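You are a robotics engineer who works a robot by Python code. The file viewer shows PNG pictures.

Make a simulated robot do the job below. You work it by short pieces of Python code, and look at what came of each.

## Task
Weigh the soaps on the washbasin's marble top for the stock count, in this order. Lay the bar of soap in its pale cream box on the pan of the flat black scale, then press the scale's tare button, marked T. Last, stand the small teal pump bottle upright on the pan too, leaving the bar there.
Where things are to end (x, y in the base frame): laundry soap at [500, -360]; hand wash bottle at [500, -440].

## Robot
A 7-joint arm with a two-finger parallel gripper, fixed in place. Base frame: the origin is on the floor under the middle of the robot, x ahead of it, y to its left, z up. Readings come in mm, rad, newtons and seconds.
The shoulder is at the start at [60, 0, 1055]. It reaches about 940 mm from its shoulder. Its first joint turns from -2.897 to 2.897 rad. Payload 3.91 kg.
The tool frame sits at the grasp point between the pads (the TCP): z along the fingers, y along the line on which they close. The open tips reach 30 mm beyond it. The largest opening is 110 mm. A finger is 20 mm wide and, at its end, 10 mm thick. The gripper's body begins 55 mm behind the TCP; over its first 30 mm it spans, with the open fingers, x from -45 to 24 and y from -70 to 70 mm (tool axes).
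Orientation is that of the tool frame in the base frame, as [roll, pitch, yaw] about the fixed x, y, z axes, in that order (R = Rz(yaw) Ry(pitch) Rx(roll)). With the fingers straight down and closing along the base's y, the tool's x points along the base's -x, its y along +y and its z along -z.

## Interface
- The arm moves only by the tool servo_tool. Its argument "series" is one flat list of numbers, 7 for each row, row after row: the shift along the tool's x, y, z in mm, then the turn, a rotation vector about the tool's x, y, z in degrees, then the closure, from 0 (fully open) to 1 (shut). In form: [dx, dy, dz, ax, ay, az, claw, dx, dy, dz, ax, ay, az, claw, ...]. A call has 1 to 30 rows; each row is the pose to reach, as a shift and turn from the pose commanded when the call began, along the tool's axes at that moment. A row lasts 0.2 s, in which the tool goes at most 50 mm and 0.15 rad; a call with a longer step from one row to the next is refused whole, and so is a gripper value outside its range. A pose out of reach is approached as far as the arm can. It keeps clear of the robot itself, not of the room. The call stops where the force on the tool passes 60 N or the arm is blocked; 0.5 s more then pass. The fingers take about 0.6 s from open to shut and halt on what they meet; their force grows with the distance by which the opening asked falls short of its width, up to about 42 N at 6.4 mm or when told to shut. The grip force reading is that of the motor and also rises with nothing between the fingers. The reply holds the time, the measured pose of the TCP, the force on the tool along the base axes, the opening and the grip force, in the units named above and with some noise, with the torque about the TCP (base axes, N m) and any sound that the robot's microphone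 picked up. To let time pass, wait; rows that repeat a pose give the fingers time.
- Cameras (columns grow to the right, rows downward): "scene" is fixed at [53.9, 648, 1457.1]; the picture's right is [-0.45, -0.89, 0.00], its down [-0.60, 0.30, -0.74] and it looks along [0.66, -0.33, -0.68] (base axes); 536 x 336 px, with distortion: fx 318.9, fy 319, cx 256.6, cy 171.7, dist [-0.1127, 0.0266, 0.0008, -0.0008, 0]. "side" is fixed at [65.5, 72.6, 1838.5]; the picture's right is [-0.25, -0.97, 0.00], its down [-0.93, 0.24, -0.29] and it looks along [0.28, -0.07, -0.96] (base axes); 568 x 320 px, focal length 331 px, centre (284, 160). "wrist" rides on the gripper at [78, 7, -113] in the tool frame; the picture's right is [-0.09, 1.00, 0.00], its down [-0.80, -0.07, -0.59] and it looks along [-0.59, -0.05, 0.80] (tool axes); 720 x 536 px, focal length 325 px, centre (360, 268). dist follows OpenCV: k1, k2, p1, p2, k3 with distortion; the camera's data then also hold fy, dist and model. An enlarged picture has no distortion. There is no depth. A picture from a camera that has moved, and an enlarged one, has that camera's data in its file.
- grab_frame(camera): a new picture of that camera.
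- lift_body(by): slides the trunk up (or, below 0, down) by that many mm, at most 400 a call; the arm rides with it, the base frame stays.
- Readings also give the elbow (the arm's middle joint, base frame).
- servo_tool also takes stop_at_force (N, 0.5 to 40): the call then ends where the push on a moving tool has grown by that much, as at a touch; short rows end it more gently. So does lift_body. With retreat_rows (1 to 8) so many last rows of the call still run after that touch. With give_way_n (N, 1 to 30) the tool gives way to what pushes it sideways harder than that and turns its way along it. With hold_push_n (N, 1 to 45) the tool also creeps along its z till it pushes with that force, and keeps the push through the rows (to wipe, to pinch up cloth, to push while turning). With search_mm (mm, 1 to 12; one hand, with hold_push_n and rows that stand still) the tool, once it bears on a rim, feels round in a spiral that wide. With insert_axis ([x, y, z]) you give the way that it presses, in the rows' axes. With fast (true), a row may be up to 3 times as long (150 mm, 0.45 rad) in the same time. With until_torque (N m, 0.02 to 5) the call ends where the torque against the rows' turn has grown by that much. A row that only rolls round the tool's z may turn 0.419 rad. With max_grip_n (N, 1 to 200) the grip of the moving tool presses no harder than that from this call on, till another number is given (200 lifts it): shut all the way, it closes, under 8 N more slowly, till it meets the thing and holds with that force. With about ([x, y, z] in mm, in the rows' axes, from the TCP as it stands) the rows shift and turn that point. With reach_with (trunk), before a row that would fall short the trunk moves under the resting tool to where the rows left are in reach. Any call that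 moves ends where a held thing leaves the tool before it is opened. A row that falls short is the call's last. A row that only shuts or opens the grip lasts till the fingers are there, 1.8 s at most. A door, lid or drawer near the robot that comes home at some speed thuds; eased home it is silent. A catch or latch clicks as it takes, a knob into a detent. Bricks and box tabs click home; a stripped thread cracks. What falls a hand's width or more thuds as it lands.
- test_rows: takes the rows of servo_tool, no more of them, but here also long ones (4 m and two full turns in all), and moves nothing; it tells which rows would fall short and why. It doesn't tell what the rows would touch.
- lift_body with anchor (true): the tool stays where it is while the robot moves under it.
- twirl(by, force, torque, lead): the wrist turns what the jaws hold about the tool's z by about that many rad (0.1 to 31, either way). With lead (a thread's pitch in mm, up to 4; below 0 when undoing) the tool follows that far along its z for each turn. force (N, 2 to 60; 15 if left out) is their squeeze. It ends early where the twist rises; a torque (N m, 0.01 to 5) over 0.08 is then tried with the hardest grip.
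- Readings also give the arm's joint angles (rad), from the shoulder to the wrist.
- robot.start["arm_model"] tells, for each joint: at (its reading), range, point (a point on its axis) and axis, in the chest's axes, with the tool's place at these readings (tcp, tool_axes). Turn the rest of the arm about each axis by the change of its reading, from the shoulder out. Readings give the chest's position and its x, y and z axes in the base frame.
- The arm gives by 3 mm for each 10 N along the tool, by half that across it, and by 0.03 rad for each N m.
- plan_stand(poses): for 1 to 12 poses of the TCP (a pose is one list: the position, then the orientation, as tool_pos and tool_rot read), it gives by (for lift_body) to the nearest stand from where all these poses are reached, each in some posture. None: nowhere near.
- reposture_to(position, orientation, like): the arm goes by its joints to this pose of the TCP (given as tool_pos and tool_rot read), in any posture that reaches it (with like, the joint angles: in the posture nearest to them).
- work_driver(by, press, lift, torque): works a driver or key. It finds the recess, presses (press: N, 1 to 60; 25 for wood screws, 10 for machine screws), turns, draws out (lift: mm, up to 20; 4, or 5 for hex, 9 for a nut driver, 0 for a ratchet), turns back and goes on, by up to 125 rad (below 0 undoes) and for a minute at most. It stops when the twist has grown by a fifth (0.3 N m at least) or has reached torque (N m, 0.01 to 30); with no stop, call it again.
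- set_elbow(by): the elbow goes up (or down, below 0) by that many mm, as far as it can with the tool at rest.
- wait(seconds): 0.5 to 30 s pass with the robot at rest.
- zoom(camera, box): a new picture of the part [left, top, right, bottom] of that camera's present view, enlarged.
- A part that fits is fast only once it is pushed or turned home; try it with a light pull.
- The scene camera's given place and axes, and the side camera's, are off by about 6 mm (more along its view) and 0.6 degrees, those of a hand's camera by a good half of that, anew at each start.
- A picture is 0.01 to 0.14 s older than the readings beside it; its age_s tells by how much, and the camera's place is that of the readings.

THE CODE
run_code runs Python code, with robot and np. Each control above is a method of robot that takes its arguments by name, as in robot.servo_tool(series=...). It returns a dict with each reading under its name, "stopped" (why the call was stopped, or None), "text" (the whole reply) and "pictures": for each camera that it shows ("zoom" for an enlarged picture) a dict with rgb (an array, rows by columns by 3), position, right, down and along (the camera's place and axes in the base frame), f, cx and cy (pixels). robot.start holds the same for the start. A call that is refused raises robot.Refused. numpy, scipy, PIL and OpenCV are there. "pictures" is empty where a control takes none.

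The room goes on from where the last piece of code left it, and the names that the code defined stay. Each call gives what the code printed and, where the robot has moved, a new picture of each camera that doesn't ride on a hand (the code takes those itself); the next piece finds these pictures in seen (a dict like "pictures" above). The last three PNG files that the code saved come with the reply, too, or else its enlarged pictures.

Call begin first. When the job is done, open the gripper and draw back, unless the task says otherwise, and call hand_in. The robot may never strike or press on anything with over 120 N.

Request:
begin()

```text
The code runs in /workdir/runs/start0.
clock: 0.0
tool_pos: [485.0, -36.7, 1021.0]
tool_rot: [3.141, 0.0, -3.141]
contact_force: [0.7, 0.4, -0.9]
ft_torque: [0.03, 0.01, -0.04]
grip_width: 110.2
gripper_force: 0.1
joint angles: [0.134, 0.248, 0.056, 1.997, -0.017, 0.899, -0.068]
elbow: [187.1, -17.9, 1412.0]
trunk travel left (down, up): [-500.0, 110.0]
chest position: [-0.1, -0.4, 1054.6]
chest axes: [[1.0, 0.0, 0.0], [0.0, 1.0, -0.0001], [0.0, 0.0001, 1.0]]
at 0 s; pictures: scene, side
```

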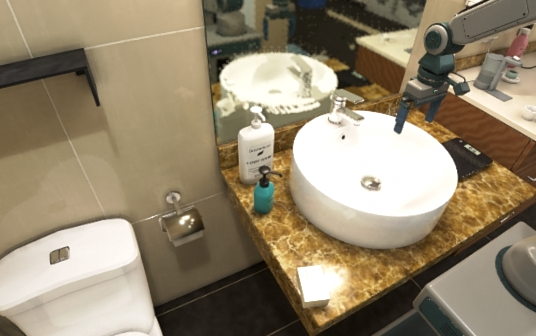

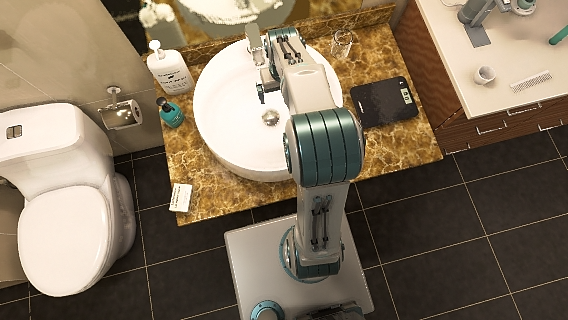

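```python
import numpy as np, cv2
from PIL import Image
print(robot.start.keys())
print(robot.start['arm_model'])
for k,v in robot.start['pictures'].items():
    print(k,{a:b for a,b in v.items() if a!='rgb'})
def save(p,name,scale=1):
    im=Image.fromarray(p['rgb'])
    if scale!=1: im=im.resize((int(im.width*scale),int(im.height*scale)),Image.LANCZOS)
    im.save(name)
z1=robot.zoom(camera='side',box=[330,50,450,150])['pictures']['zoom']; save(z1,'a.png')
z2=robot.zoom(camera='side',box=[130,30,250,230])['pictures']['zoom']; save(z2,'b.png')
w=robot.grab_frame(camera='wrist')['pictures']['wrist']; save(w,'c.png')
for v in (z1,z2,w): print({a:b for a,b in v.items() if a!='rgb'}, v['rgb'].shape)
```

```text
dict_keys(['stopped', 'text', 'clock', 'tool_pos', 'tool_rot', 'contact_force', 'ft_torque', 'grip_width', 'gripper_force', 'joint angles', 'elbow', 'trunk travel left (down, up)', 'chest position', 'chest axes', 'pictures', 'arm_model'])
{'at': [0.13387, 0.24731, 0.05655, 1.99631, -0.01745, 0.8985, -0.06807], 'range': [[-2.86234, 2.86234], [-1.46608, 2.05949], [-2.56563, 2.56563], [0.03491, 2.56563], [-2.86234, 2.86234], [-2.00713, 2.00713], [-3.00197, 3.00197]], 'point': [[60.0, -0.1, -159.9], [60.0, -0.1, 0.1], [87.6, -3.8, 110.6], [188.7, -15.3, 359.3], [299.5, -23.5, 319.1], [485.3, -36.2, 170.9], [485.3, -36.2, 100.9]], 'axis': [[0.0, 0.0001, -1.0], [0.1335, 0.991, 0.0001], [0.2425, -0.0327, 0.9696], [0.079, 0.9968, 0.0139], [0.7806, -0.0532, -0.6228], [0.0681, 0.9977, 0.0002], [0.0, 0.0002, -1.0]], 'slides': [False, False, False, False, False, False, False], 'tcp': [485.3, -36.1, -34.1], 'tool_axes': [[-1.0, 0.0, 0.0], [0.0, 1.0, 0.0002], [0.0, 0.0002, -1.0]]}
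scene {'position': array([  53.9,  648. , 1457.1]), 'right': array([-0.4493, -0.8934,  0.    ]), 'down': array([-0.6039,  0.3037, -0.7369]), 'along': array([ 0.6584, -0.3311, -0.676 ]), 'f': 318.9, 'cx': 256.6, 'cy': 171.7, 'fy': 319.0, 'dist': array([-0.1127,  0.0266,  0.0008, -0.0008,  0.    ]), 'model': 'radial', 'age_s': 0.057}
wrist {'position': array([ 407.2,  -30.2, 1134.3]), 'right': array([0.0882, 0.9961, 0.0015]), 'down': array([ 0.8   , -0.0718,  0.5957]), 'along': array([ 0.5935, -0.0514, -0.8032]), 'f': 324.7, 'cx': 360.0, 'cy': 268.0, 'age_s': 0.019}
side {'position': array([  65.5,   72.6, 1838.5]), 'right': array([-0.2498, -0.9683,  0.    ]), 'down': array([-0.9279,  0.2394, -0.2857]), 'along': array([ 0.2767, -0.0714, -0.9583]), 'f': 331.1, 'cx': 284.0, 'cy': 160.0, 'age_s': 0.049}
{'position': array([  65.5,   72.6, 1838.5]), 'right': array([-0.2498, -0.9683,  0.    ]), 'down': array([-0.9279,  0.2394, -0.2857]), 'along': array([ 0.2767, -0.0714, -0.9583]), 'f': 1059.4, 'cx': -55.2, 'cy': 352.0, 'age_s': 0.049} (320, 568, 3)
{'position': array([  65.5,   72.6, 1838.5]), 'right': array([-0.2498, -0.9683,  0.    ]), 'down': array([-0.9279,  0.2394, -0.2857]), 'along': array([ 0.2767, -0.0714, -0.9583]), 'f': 529.7, 'cx': 434.4, 'cy': 208.0, 'age_s': 0.049} (320, 568, 3)
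{'position': array([ 407.2,  -30.2, 1134.3]), 'right': array([0.0882, 0.9961, 0.0015]), 'down': array([ 0.8   , -0.0718,  0.5957]), 'along': array([ 0.5935, -0.0514, -0.8032]), 'f': 324.7, 'cx': 360.0, 'cy': 268.0, 'age_s': 0.019} (536, 720, 3)
at 0 s; pictures: a.png, b.png, c.png
```

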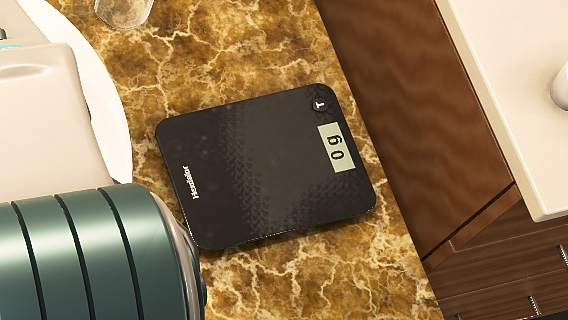

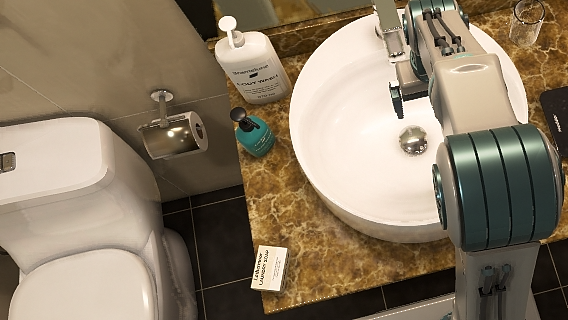

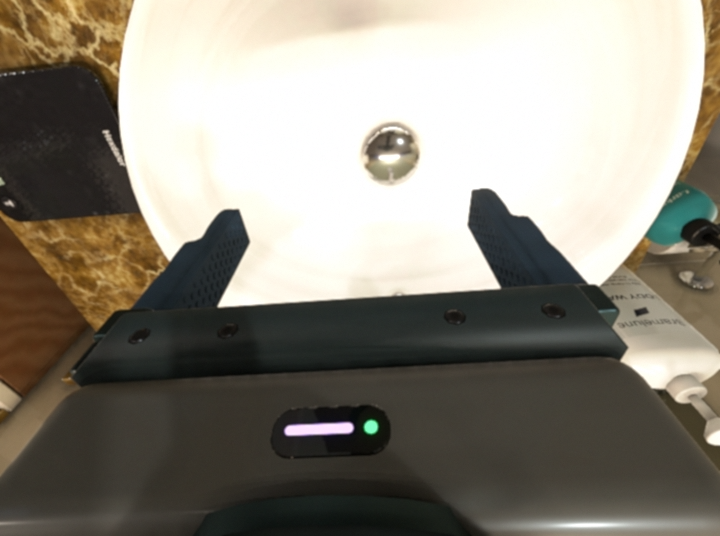

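```python
from scipy.spatial.transform import Rotation as Rot
def ray(p,u,v):
    if 'dist' in p and p['dist'] is not None:
        K=np.array([[p['f'],0,p['cx']],[0,p.get('fy',p['f']),p['cy']],[0,0,1]])
        x,y=cv2.undistortPoints(np.array([[[u,v]]],float),K,np.array(p['dist']))[0,0]
    else:
        x=(u-p['cx'])/p['f']; y=(v-p['cy'])/p['f']
    d=np.array(p['along'])+x*np.array(p['right'])+y*np.array(p['down'])
    return np.array(p['position'],float), d/np.linalg.norm(d)
def onz(p,u,v,z):
    o,d=ray(p,u,v); return o+d*(z-o[2])/d[2]
def tri(*obs):
    A=np.zeros((3,3));b=np.zeros(3);rs=[]
    for p,u,v in obs:
        o,d=ray(p,u,v);M=np.eye(3)-np.outer(d,d);A+=M;b+=M@o;rs.append((o,M))
    X=np.linalg.solve(A,b)
    return X.round(1),[round(float(np.linalg.norm(M@(X-o))),1) for o,M in rs]
def proj(p,X):
    d=np.array(X,float)-p['position']
    z=d@p['along']; return np.array([p['cx']+p['f']*(d@p['right'])/z, p['cy']+p['f']*(d@p['down'])/z])
def zoom(cam,box,name=None,scale=1):
    z=robot.zoom(camera=cam,box=box)['pictures']['zoom']
    if name: save(z,name,scale)
    return z
sb=zoom('side',[135,170,230,224],'a.png',2)
cb=zoom('scene',[270,258,360,314],'b.png',2)
ct=zoom('scene',[200,140,330,222],'c.png',2)
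```

```text
at 0 s; pictures: a.png, b.png, c.png
```

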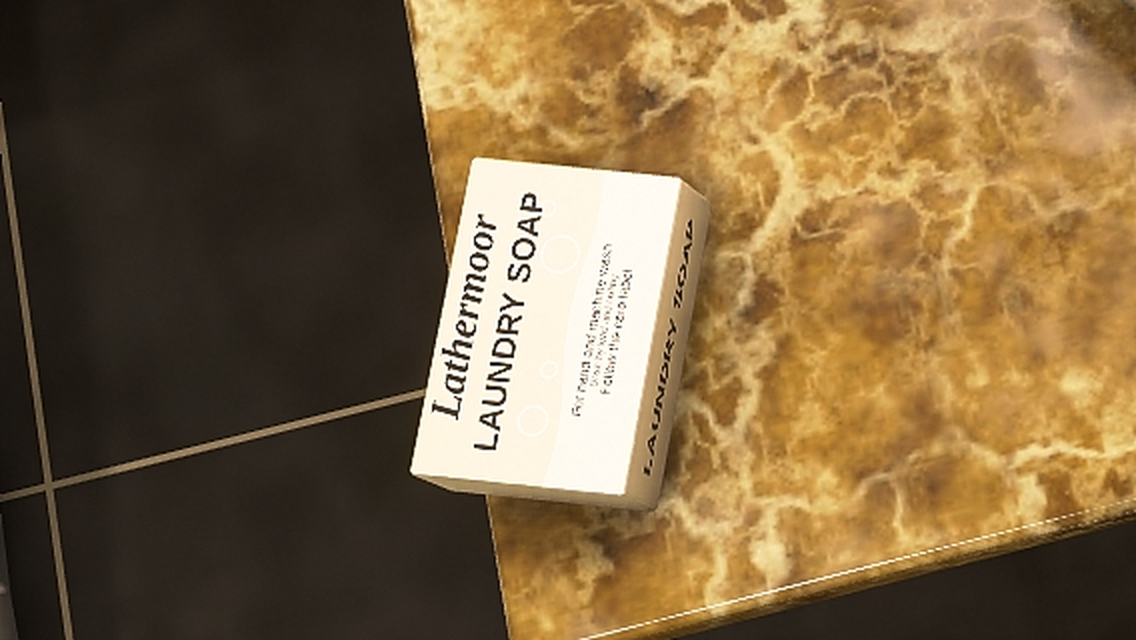

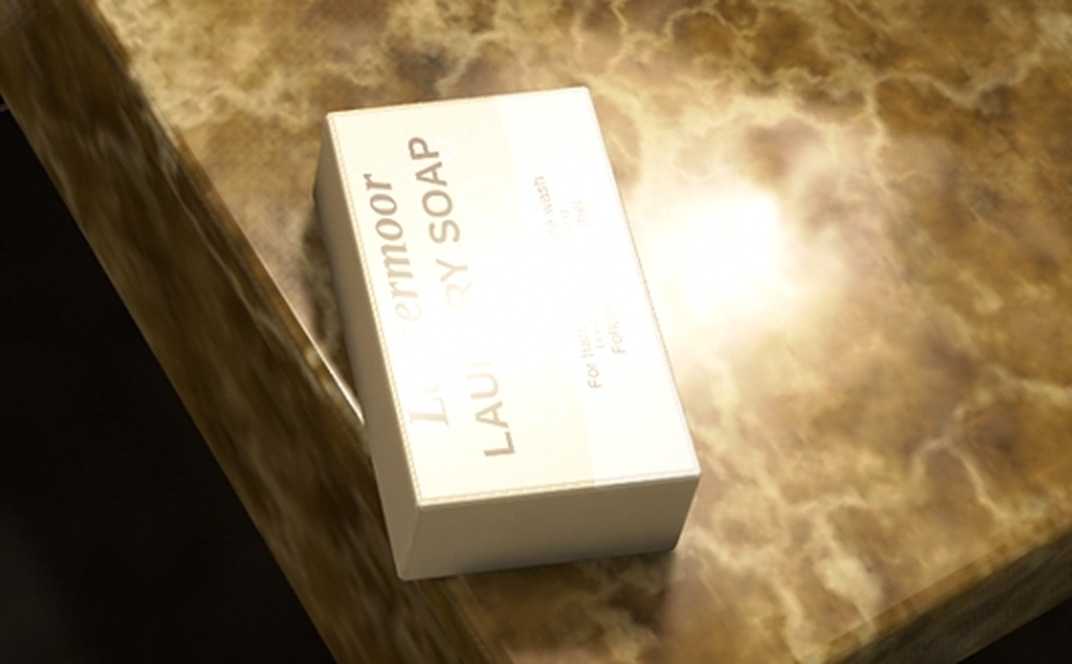

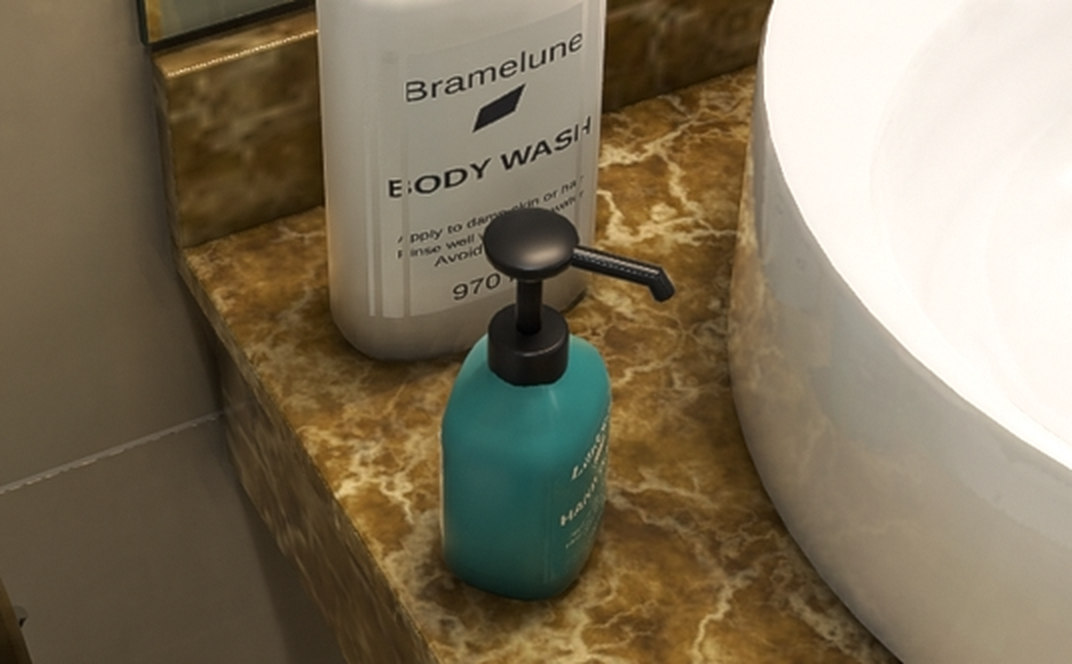

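```python
cs=[((474,158),(328,113)),((680,177),(586,87)),((624,494),(700,474)),((411,472),(417,505)),((657,510),(675,548))]
B=[]
for a,b in cs:
    r=tri((sb,a[0]/2,a[1]/2),(cb,b[0]/2,b[1]/2));print(r);B.append(r[0])
for i in range(4): print(np.linalg.norm(B[i]-B[(i+1)%4]), np.degrees(np.arctan2(*(B[(i+1)%4]-B[i])[[1,0]])))
st=zoom('side',[125,85,220,139],'a.png',2)
ss=zoom('side',[335,72,440,131],'b.png',2)
cs_=zoom('scene',[420,130,510,186],'c.png',2)
```

```text
(array([388.7, 367.9, 744.4]), [5.3, 5.3])
(array([368.2, 312.1, 744.6]), [5.6, 5.6])
(array([283.4, 343.1, 744.2]), [5.6, 5.6])
(array([304.3, 399.4, 744. ]), [5.5, 5.5])
(array([283.3, 343.2, 710.2]), [5.7, 5.7])
59.4468670326704 -110.17249975689725
90.28953427723505 159.91930424324764
60.05447527037428 69.63378613642764
90.08756850975608 -20.46671836534187
at 0 s; pictures: a.png, b.png, c.png
```

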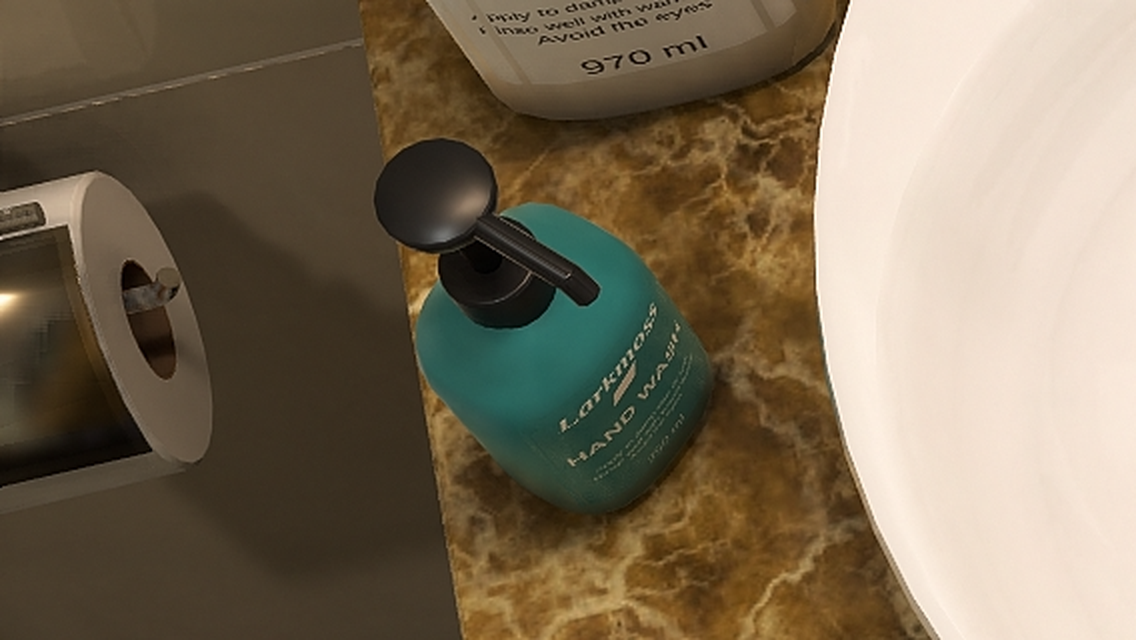

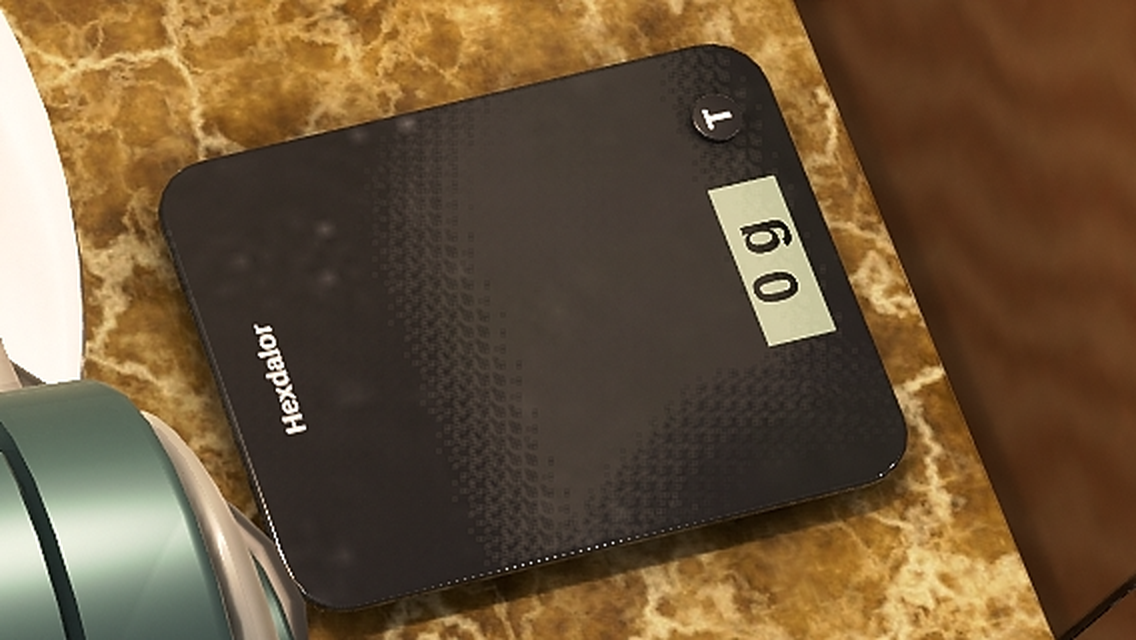

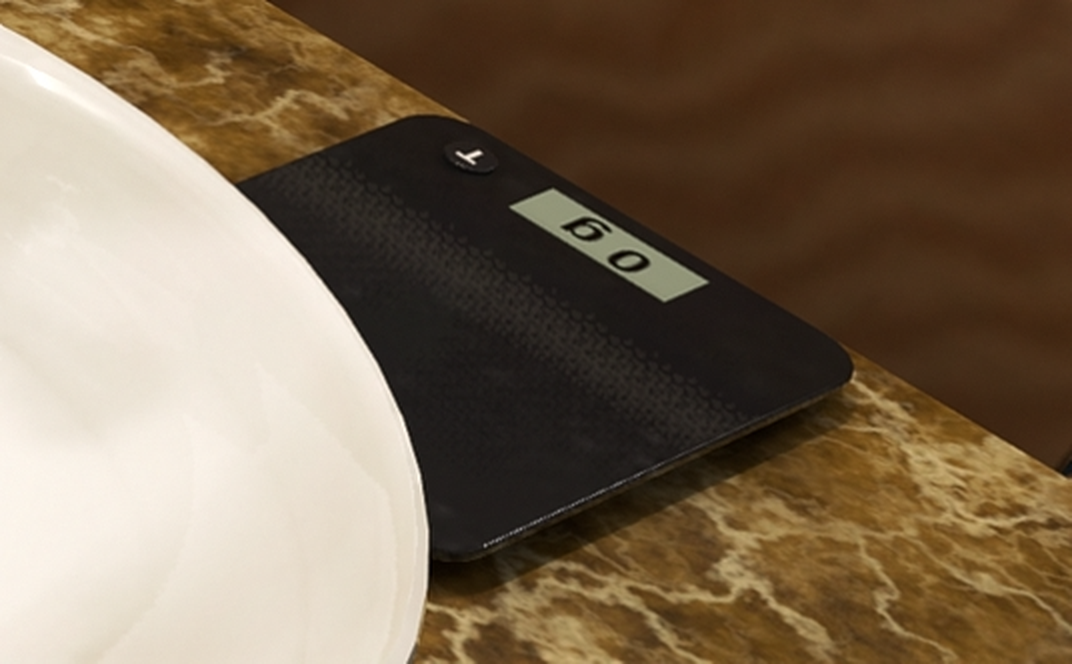

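```python
def t2(p,a,q,b): return tri((p,a[0]/2,a[1]/2),(q,b[0]/2,b[1]/2))
print('T',t2(ss,(717,118),cs_,(470,156)))
print('disp',t2(ss,(708,190),cs_,(510,207)),t2(ss,(774,175),cs_,(554,189)),t2(ss,(836,330),cs_,(709,282)),t2(ss,(769,346),cs_,(666,302)))
print('pump',t2(st,(436,192),ct,(531,238)),'noz',t2(st,(592,296),ct,(665,296)), 'collar',t2(st,(495,262),ct,(529,322)))
for zz in (715,730):
  print(zz,[onz(ss,u/2,v/2,zz).round() for u,v in [(150,180),(745,33),(918,468),(305,620),(717,118)]])
print('bottle base',[onz(st,u/2,v/2,710).round() for u,v in [(590,515),(715,385),(660,470)]],[onz(ct,u/2,v/2,710).round() for u,v in [(530,600),(445,565),(590,560)]])
print('big bottle',[onz(st,u/2,v/2,710).round() for u,v in [(530,115),(800,65)]],[onz(ct,u/2,v/2,710).round() for u,v in [(385,360),(580,305)]])
S=robot.start['pictures']['side'];C=robot.start['pictures']['scene']
print('drain',tri((S,270,118),(C,371,183)), tri((S,270,118),(w,391,152)),tri((C,371,183),(w,391,152)))
print('bigpump',tri((S,154,44),(C,256,110)))
print('glass',onz(S,340,55,710))
```

```text
T (array([ 561.1, -510.1,  733.9]), [5.2, 5.2])
disp (array([ 535.7, -498.3,  732.3]), [5.8, 5.8]) (array([ 535.6, -522.3,  732.3]), [5.7, 5.7]) (array([ 475.2, -522. ,  732.3]), [5.6, 5.6]) (array([ 474.9, -497.7,  732.5]), [5.8, 5.8])
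pump (array([635.1, 333.6, 863.7]), [3.7, 3.7]) noz (array([599.7, 300. , 851.9]), [4.0, 4.0]) collar (array([635.2, 332.6, 821.5]), [2.5, 2.5])
715 [array([ 602., -319.,  715.]), array([ 605., -541.,  715.]), array([ 432., -540.,  715.]), array([ 431., -320.,  715.]), array([ 575., -520.,  715.])]
730 [array([ 595., -314.,  730.]), array([ 597., -533.,  730.]), array([ 427., -531.,  730.]), array([ 426., -314.,  730.]), array([ 568., -512.,  730.])]
bottle base [array([608., 347., 710.]), array([642., 302., 710.]), array([618., 324., 710.])] [array([600., 347., 710.]), array([630., 368., 710.]), array([607., 317., 710.])]
big bottle [array([749., 344., 710.]), array([745., 257., 710.])] [array([740., 341., 710.]), array([733., 253., 710.])]
drain (array([ 5.358e+02, -4.000e-01,  7.524e+02]), [6.4, 6.4]) (array([520.6,  -1.5, 788.4]), [7.4, 7.4]) (array([528.9,  -3.3, 748.8]), [1.8, 1.8])
bigpump (array([764.3, 296.2, 974.8]), [4.7, 4.7])
glass [ 753.1243214  -331.99559126  710.        ]
at 0 s; pictures: none, as the robot has not moved
```

```python
state={'r':robot.start,'claw':0.0}
def pose(r=None):
    r=r or state['r']
    return np.array(r['tool_pos'],float), Rot.from_euler('xyz',r['tool_rot']).as_matrix()
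R0=np.array([[-1,0,0],[0,1,0],[0,0,-1.]])
def Rd(yaw=0,tilt=0):
    # yaw: deg about base z ; tilt: fingers lean toward the hand's forward (-tool x) direction
    return Rot.from_euler('z',yaw,degrees=True).as_matrix()@Rot.from_euler('y',-tilt,degrees=True).as_matrix()@R0
def rows_to(P,R=None,claw=None,step=30,astep=6,hold=0,ease=True):
    p0,Rc=pose()
    if R is None: R=Rc
    if claw is None: claw=state['claw']
    d=Rc.T@(np.array(P,float)-p0); rv=Rot.from_matrix(Rc.T@R).as_rotvec(degrees=True)
    n=max(1,int(np.ceil(max(np.linalg.norm(d)/step,np.linalg.norm(rv)/astep))))
    ss=np.arange(1,n+1)/n
    if ease and n>=3 and n+2+hold<=30:
        wts=np.array([0.33,0.67]+[1]*(n-2)+[0.67,0.33]); ss=np.cumsum(wts)/wts.sum()
    rows=[list(d*s)+list(rv*s)+[claw] for s in ss]
    rows+= [rows[-1]]*hold
    return rows
def brief(r):
    print('t',r['clock'],'pos',r['tool_pos'],'rot',r['tool_rot'],'F',r['contact_force'],'T',r['ft_torque'],'w',r['grip_width'],'gf',r['gripper_force'],'stop',r['stopped'])
def go(P,R=None,claw=None,step=30,astep=6,hold=0,full=False,ease=True,**kw):
    rows=rows_to(P,R,claw,step,astep,hold,ease)
    assert len(rows)<=30,len(rows)
    r=robot.servo_tool(series=[float(x) for row in rows for x in row],**kw)
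    state['r']=r
    if claw is not None: state['claw']=claw
    if full or r['stopped']: print(r['text'])
    else:
        brief(r)
        for l in r['text'].splitlines():
            if any(k in l.lower() for k in ('sound','heard','short','click','thud')): print('  !!',l)
    return r
def test(P,R=None):
    rows=rows_to(P,R,step=50,astep=8,ease=False)
    print(robot.test_rows(series=[float(x) for row in rows for x in row])['text'])
def wr(name=None,scale=1):
    p=robot.grab_frame(camera='wrist')['pictures']['wrist']
    if name: save(p,name,scale)
    return p
# basin rim
for uv in [(194,110),(205,72),(215,152),(265,172),(343,95)]: print(onz(S,*uv,860).round())
for uv in [(292,148),(310,188),(375,216),(440,202),(457,175),(340,111)]: print(onz(C,*uv,860).round())
test([520,-400,1021],Rd(0))
r=go([520,-400,1021],Rd(0),full=True)
w1=wr('a.png',1.5)
```

```text
[584. 239. 860.]
[712. 179. 860.]
[427. 201. 860.]
[326.  65. 860.]
[ 515. -243.  860.]
[682. 212. 860.]
[516. 258. 860.]
[362. 169. 860.]
[317. -19. 860.]
[ 365. -152.  860.]
[787. -52. 860.]
every row is in reach
clock: 3.5
tool_pos: [521.8, -400.0, 1020.9]
tool_rot: [3.141, 0.0, -3.141]
contact_force: [0.0, -0.4, 0.3]
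ft_torque: [-0.05, 0.02, 0.01]
grip_width: 110.2
gripper_force: 0.0
joint angles: [0.67, 0.695, -0.075, 1.265, 0.052, 1.185, -0.747]
elbow: [272.7, -167.6, 1320.3]
joints allow a turn about the tool's z of: [4.189, -2.793]
trunk travel left (down, up): [-500.0, 110.0]
chest position: [-0.1, -0.4, 1054.6]
chest axes: [[1.0, 0.0, 0.0], [0.0, 1.0, -0.0002], [0.0, 0.0002, 1.0]]
at 4 s; pictures: scene, side, a.png
```

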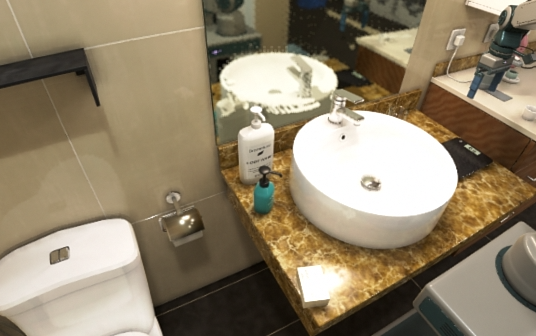

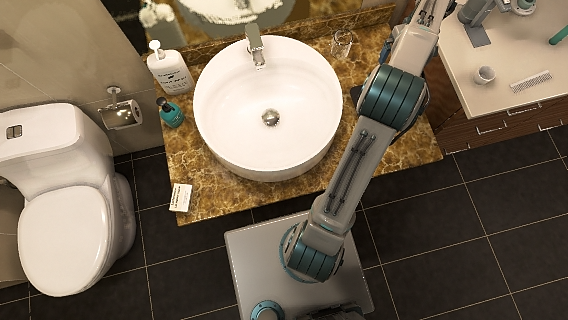

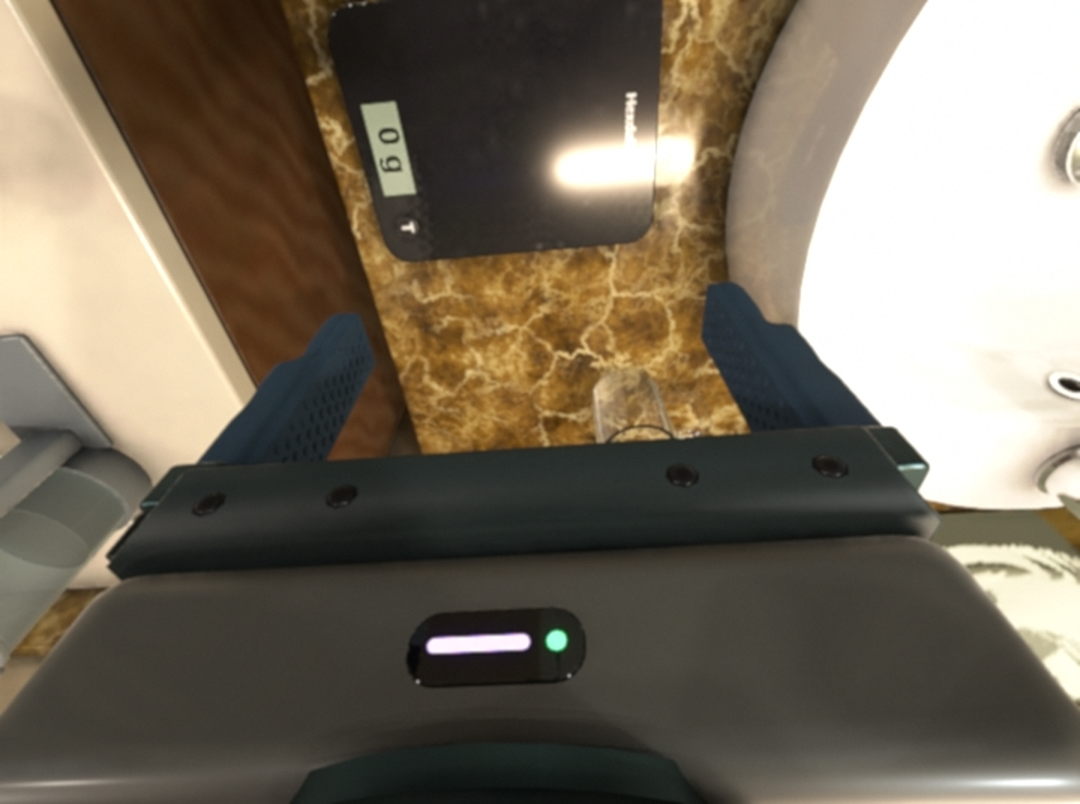

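```python
r=go([580,-490,900],Rd(0),hold=2)
w2=wr('a.png',1.5)
hz=zoom('scene',[436,20,536,150],'c.png',2)
r=go([540,-380,900],Rd(0),hold=2)
w3=wr('b.png',1.5)
```

```text
t 5.7 pos [580.1, -489.5, 898.6] rot [3.141, 0.0, -3.141] F [0.0, 1.1, 0.9] T [0.0, -0.03, 0.01] w 110.2 gf 0.1 stop None
t 7.3 pos [537.2, -380.3, 901.0] rot [-3.141, 0.0, -3.141] F [1.0, 0.0, 0.7] T [0.04, 0.01, -0.01] w 110.2 gf 0.0 stop None
at 7 s; pictures: scene, side, a.png, c.png, b.png
```

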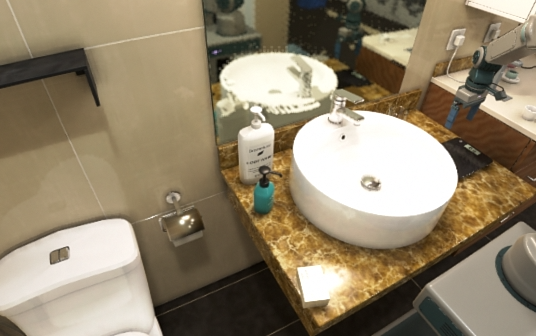

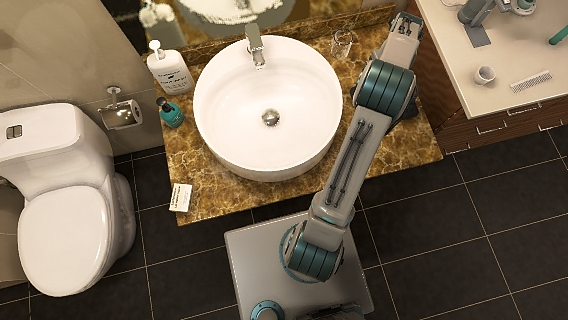

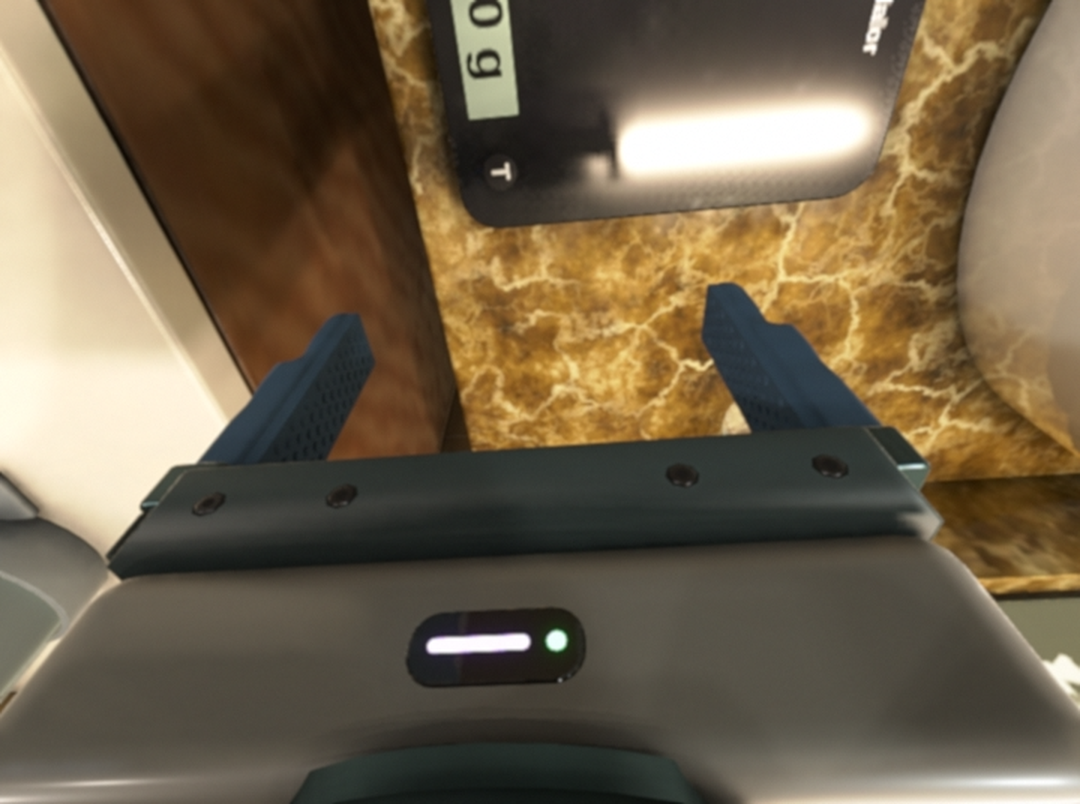

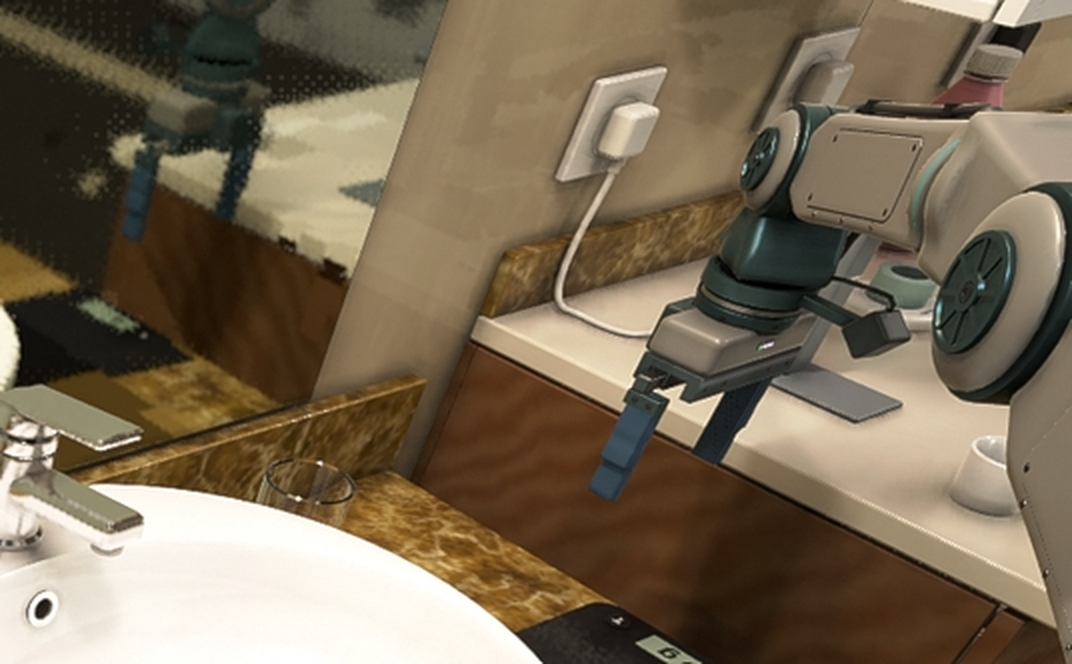

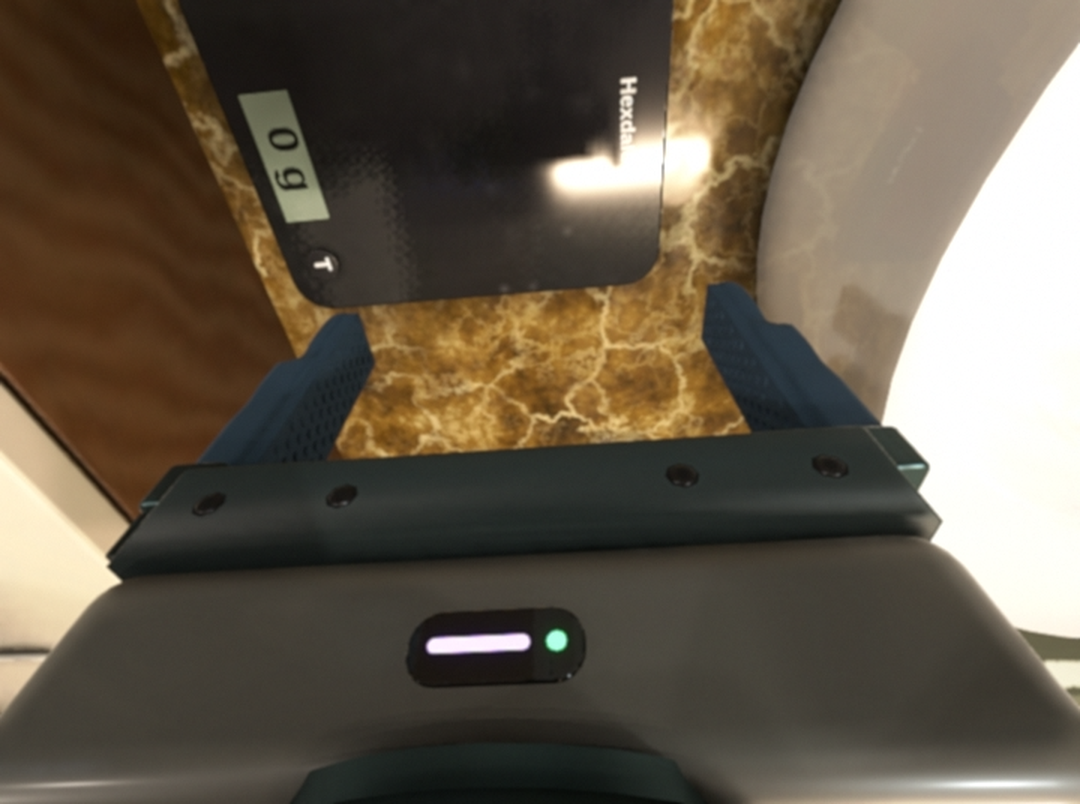

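```python
def t15(*obs): return tri(*[(p,u/1.5,v/1.5) for p,u,v in obs])
print('T',t15((w1,408,228),(w2,501,172),(w3,322,264)))
print('d1',t15((w1,416,194),(w2,519,116),(w3,330,219)))
print('d2',t15((w1,385,197),(w2,468,120),(w3,286,223)))
print('d3',t15((w1,361,103),(w3,238,94)),t15((w1,396,101),(w3,287,90)))
for zz in (730,):
    print([onz(w3,u/1.5,v/1.5,zz).round() for u,v in [(672,5),(661,240),(600,286),(350,307),(290,265),(182,5)]])
    print([onz(w1,u/1.5,v/1.5,zz).round() for u,v in [(662,5),(655,210),(620,244),(420,261),(382,230),(330,25),(360,3)]])
print('basin base',[onz(w3,u/1.5,v/1.5,710).round() for u,v in [(835,10),(790,110),(757,250)]])
for zz in (830,850,870):
    print(zz,[onz(w3,u/1.5,v/1.5,zz).round() for u,v in [(1075,50),(975,195),(885,420)]],[onz(w1,u/1.5,v/1.5,zz).round() for u,v in [(922,5),(840,140),(800,320)]])
# finger tips in the tool frame, for a check of the wrist camera
p,R=pose()
for X in ([10,55,30],[-10,55,30],[10,-55,30],[-10,-55,30],[10,65,30],[10,-65,30]):
    print(X,(proj(w3,p+R@np.array(X))*1.5).round())
```

```text
T (array([ 551.4, -507.6,  740.7]), [0.3, 0.2, 0.2])
d1 (array([ 527.8, -495.8,  737.4]), [0.4, 0.2, 0.2])
d2 (array([ 527.5, -520.5,  738. ]), [0.5, 0.3, 0.3])
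d3 (array([ 466.1, -520. ,  737.1]), [0.8, 0.8]) (array([ 466.7, -494.8,  739.2]), [0.6, 0.6])
[array([ 451., -312.,  730.]), array([ 558., -311.,  730.]), array([ 584., -347.,  730.]), array([ 584., -505.,  730.]), array([ 554., -532.,  730.]), array([ 432., -534.,  730.])]
[array([ 430., -313.,  730.]), array([ 557., -311.,  730.]), array([ 582., -338.,  730.]), array([ 582., -507.,  730.]), array([ 554., -532.,  730.]), array([ 421., -529.,  730.]), array([ 412., -506.,  730.])]
basin base [array([ 460., -228.,  710.]), array([ 501., -241.,  710.]), array([ 577., -246.,  710.])]
830 [array([ 476., -209.,  830.]), array([ 517., -221.,  830.]), array([ 621., -219.,  830.])] [array([ 444., -207.,  830.]), array([ 500., -231.,  830.]), array([ 611., -228.,  830.])]
850 [array([ 474., -227.,  850.]), array([ 511., -238.,  850.]), array([ 604., -236.,  850.])] [array([ 444., -220.,  850.]), array([ 496., -241.,  850.]), array([ 600., -238.,  850.])]
870 [array([ 473., -245.,  870.]), array([ 505., -254.,  870.]), array([ 586., -252.,  870.])] [array([ 444., -232.,  870.]), array([ 493., -252.,  870.]), array([ 589., -249.,  870.])]
[10, 55, 30] [710. 291.]
[-10, 55, 30] [703. 347.]
[10, -55, 30] [368. 320.]
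[-10, -55, 30] [385. 371.]
[10, 65, 30] [742. 289.]
[10, -65, 30] [338. 322.]
at 7 s; pictures: none, as the robot has not moved
```

```python
r=go([480,-380,1000],Rd(0))
test([430,0,1000],Rd(-10))
r=go([430,0,1000],Rd(-10),step=40)
test([350,350,950],Rd(-20.3))
r=go([370,350,950],Rd(-20.3),step=40,hold=2,full=True)
w4=wr('a.png',1.5)
```

```text
t 8.9 pos [480.1, -378.3, 998.8] rot [3.141, 0.0, -3.141] F [0.6, 0.0, -0.2] T [0.02, -0.01, 0.01] w 110.2 gf 0.1 stop None
every row is in reach
t 11.6 pos [430.5, -1.0, 999.4] rot [-3.137, 0.001, 2.969] F [0.1, 0.5, 0.5] T [0.0, -0.02, -0.01] w 110.2 gf 0.0 stop None
every row is in reach
clock: 14.7
tool_pos: [371.0, 350.4, 953.5]
tool_rot: [3.14, -0.002, 2.784]
contact_force: [-0.6, -0.9, -1.2]
mean force: [-0.09, 0.31, -0.01]
ft_torque: [0.0, 0.02, -0.01]
grip_width: 110.2
gripper_force: 0.0
joint angles: [-0.656, 0.452, 0.23, 1.927, -0.141, 0.775, 1.323]
elbow: [213.7, 127.0, 1383.2]
joints allow a turn about the tool's z of: [2.793, -5.061]
trunk travel left (down, up): [-500.0, 110.0]
chest position: [0.0, -0.3, 1054.6]
chest axes: [[1.0, 0.0, -0.0001], [0.0, 1.0, -0.0001], [0.0001, 0.0001, 1.0]]
at 15 s; pictures: scene, side, a.png
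```

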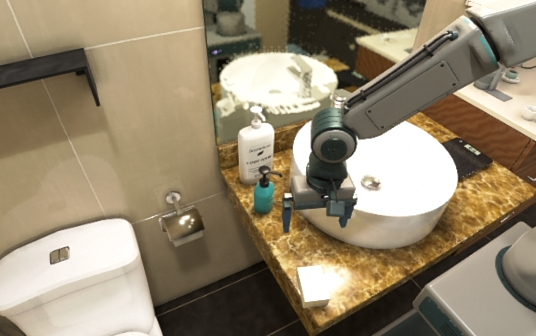

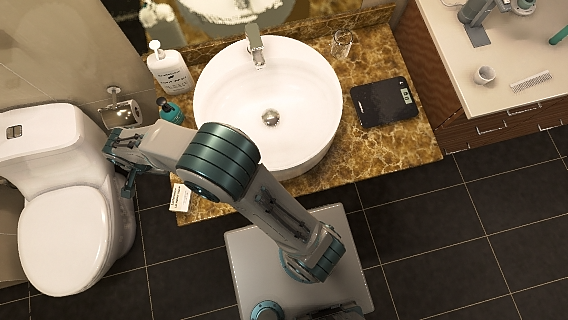

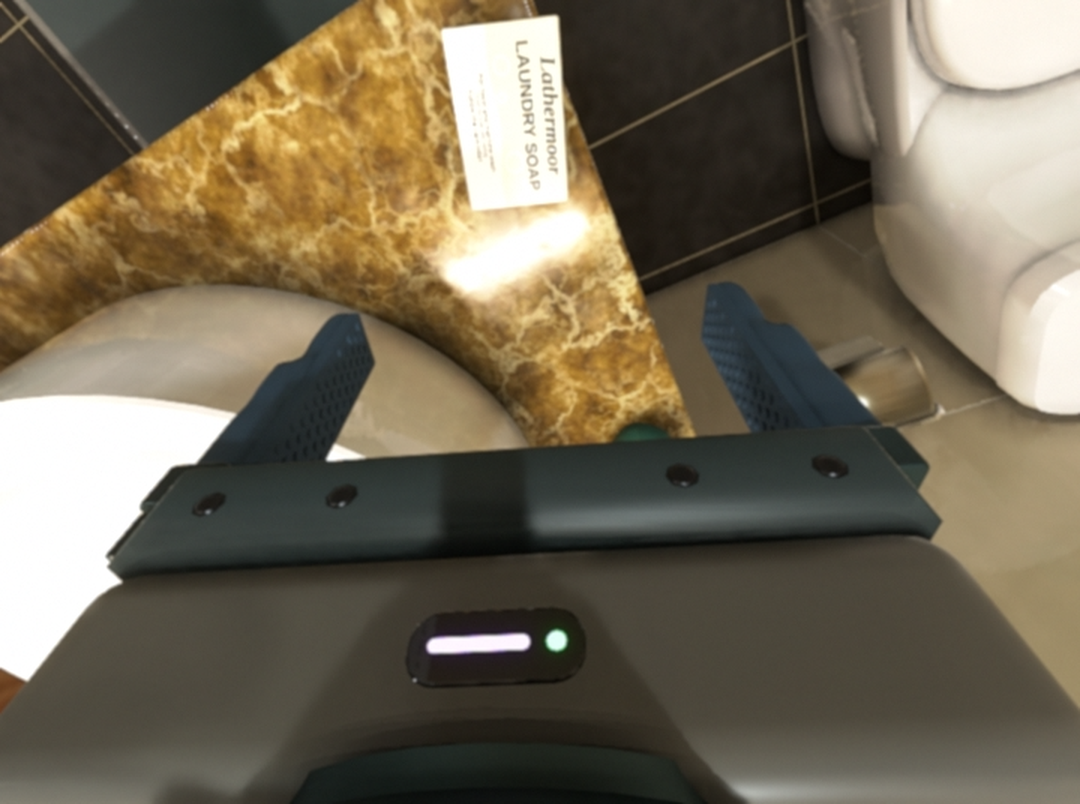

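```python
c4=[(443,28),(558,15),(568,201),(472,210)]
print([onz(w4,u/1.5,v/1.5,747).round(1) for u,v in c4])
r=go([332,355,830],Rd(-20.3),hold=2)
w5=wr('a.png',1.5)
```

```text
[array([275. , 341.4, 747. ]), array([295.8, 397.3, 747. ]), array([381.2, 365.7, 747. ]), array([360.1, 309.1, 747. ])]
t 16.5 pos [336.2, 354.9, 829.2] rot [3.14, -0.002, 2.784] F [0.4, -0.4, 0.3] T [0.02, 0.0, -0.03] w 110.2 gf 0.2 stop None
at 17 s; pictures: scene, side, a.png
```

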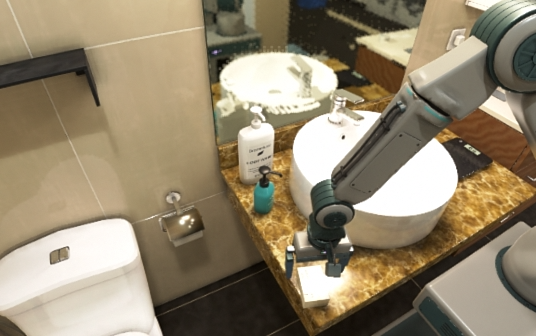

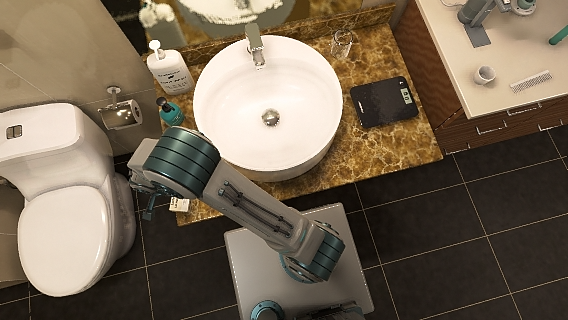

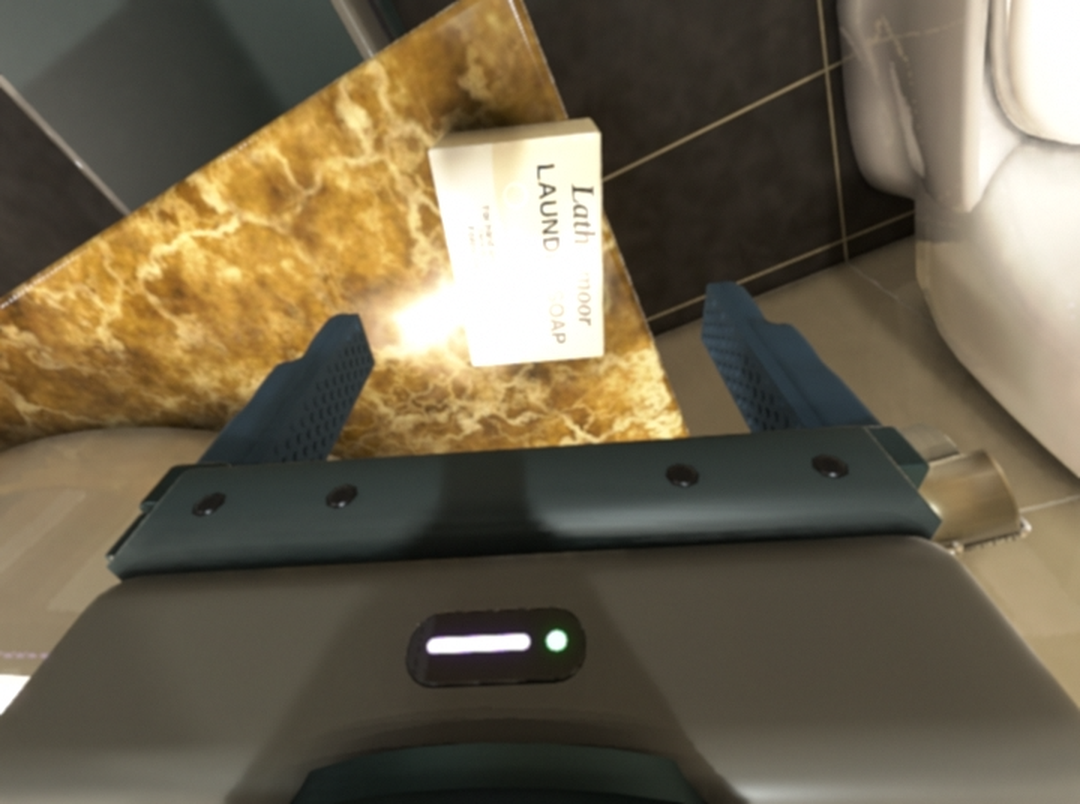

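```python
c5=[(429,149),(601,131),(603,356),(472,366)]
Bw=[t15((w4,*a),(w5,*b)) for a,b in zip(c4,c5)]
print(Bw)
for zz in (744,750):
    q=np.array([onz(w5,u/1.5,v/1.5,zz) for u,v in c5]);print(q.round(1),q.mean(0),[round(np.linalg.norm(q[i]-q[(i+1)%4]),1) for i in range(4)],np.degrees(np.arctan2(*(q[2]+q[3]-q[0]-q[1])[[1,0]])))
for i in range(4):
    r=robot.wait(seconds=0.5);brief(r)
state['r']=r
print(w5['position'])
```

```text
[(array([275.8, 342.9, 761.7]), [0.6, 0.6]), (array([296. , 396.6, 756.8]), [0.3, 0.3]), (array([378.7, 365.7, 756.8]), [0.5, 0.5]), (array([357.9, 311.1, 757.7]), [0.6, 0.6])]
[[276.4 338.  744. ]
 [298.1 396.9 744. ]
 [386.3 363.6 744. ]
 [364.4 304.8 744. ]] [331.32487955 350.83553058 744.        ] [np.float64(62.8), np.float64(94.3), np.float64(62.8), np.float64(94.0)] -20.647751818221497
[[276.1 339.5 750. ]
 [297.1 396.7 750. ]
 [382.7 364.4 750. ]
 [361.4 307.3 750. ]] [329.33319135 351.95530307 750.        ] [np.float64(60.9), np.float64(91.5), np.float64(60.9), np.float64(91.2)] -20.647751818221508
t 17.0 pos [336.3, 354.9, 829.4] rot [3.14, -0.002, 2.784] F [0.4, 0.0, -0.1] T [0.0, -0.04, -0.02] w 110.2 gf 0.0 stop None
t 17.5 pos [336.3, 355.0, 829.4] rot [3.14, 0.0, 2.784] F [0.3, 0.0, -1.1] T [-0.02, -0.01, -0.02] w 110.2 gf 0.1 stop None
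t 18.0 pos [336.3, 355.0, 829.4] rot [3.14, -0.002, 2.784] F [0.5, -0.6, -0.7] T [0.0, 0.03, 0.0] w 110.2 gf 0.1 stop None
t 18.6 pos [336.3, 355.0, 829.4] rot [3.14, 0.0, 2.784] F [0.6, -0.7, -0.1] T [0.0, 0.0, 0.0] w 110.2 gf 0.1 stop None
[265.4 387.9 942.6]
at 19 s; pictures: scene, side
```

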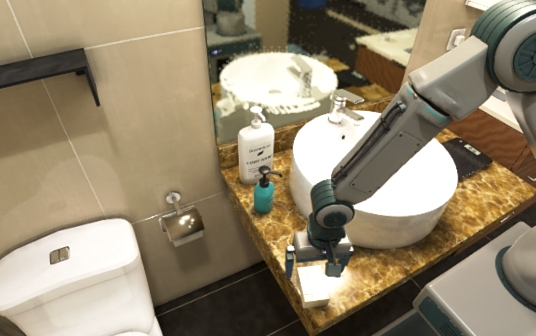

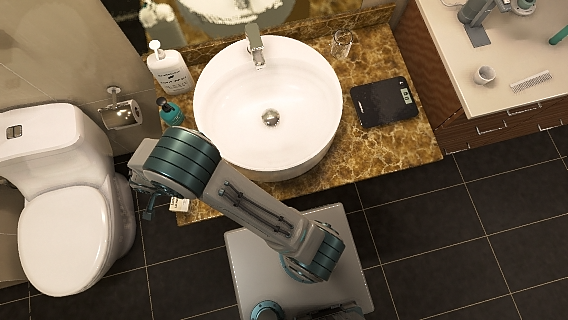

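```python
r=go([330,353.5,795],Rd(-20.5),step=15,hold=2)
r=go([330.5,353.5,757],Rd(-20.5),step=8,hold=2,stop_at_force=4)
w6=wr('a.png',1.5)
z=zoom('scene',[260,235,380,320],'b.png',2)
```

```text
t 20.0 pos [329.5, 354.1, 793.8] rot [3.138, 0.0, 2.784] F [0.1, -0.7, 0.2] T [-0.01, 0.02, -0.02] w 110.2 gf 0.1 stop None
t 22.6 pos [330.2, 353.7, 757.5] rot [-3.135, -0.001, 2.784] F [-0.4, -0.5, -0.3] T [0.03, 0.01, 0.03] w 110.2 gf 0.1 stop None
at 23 s; pictures: scene, side, a.png, b.png
```

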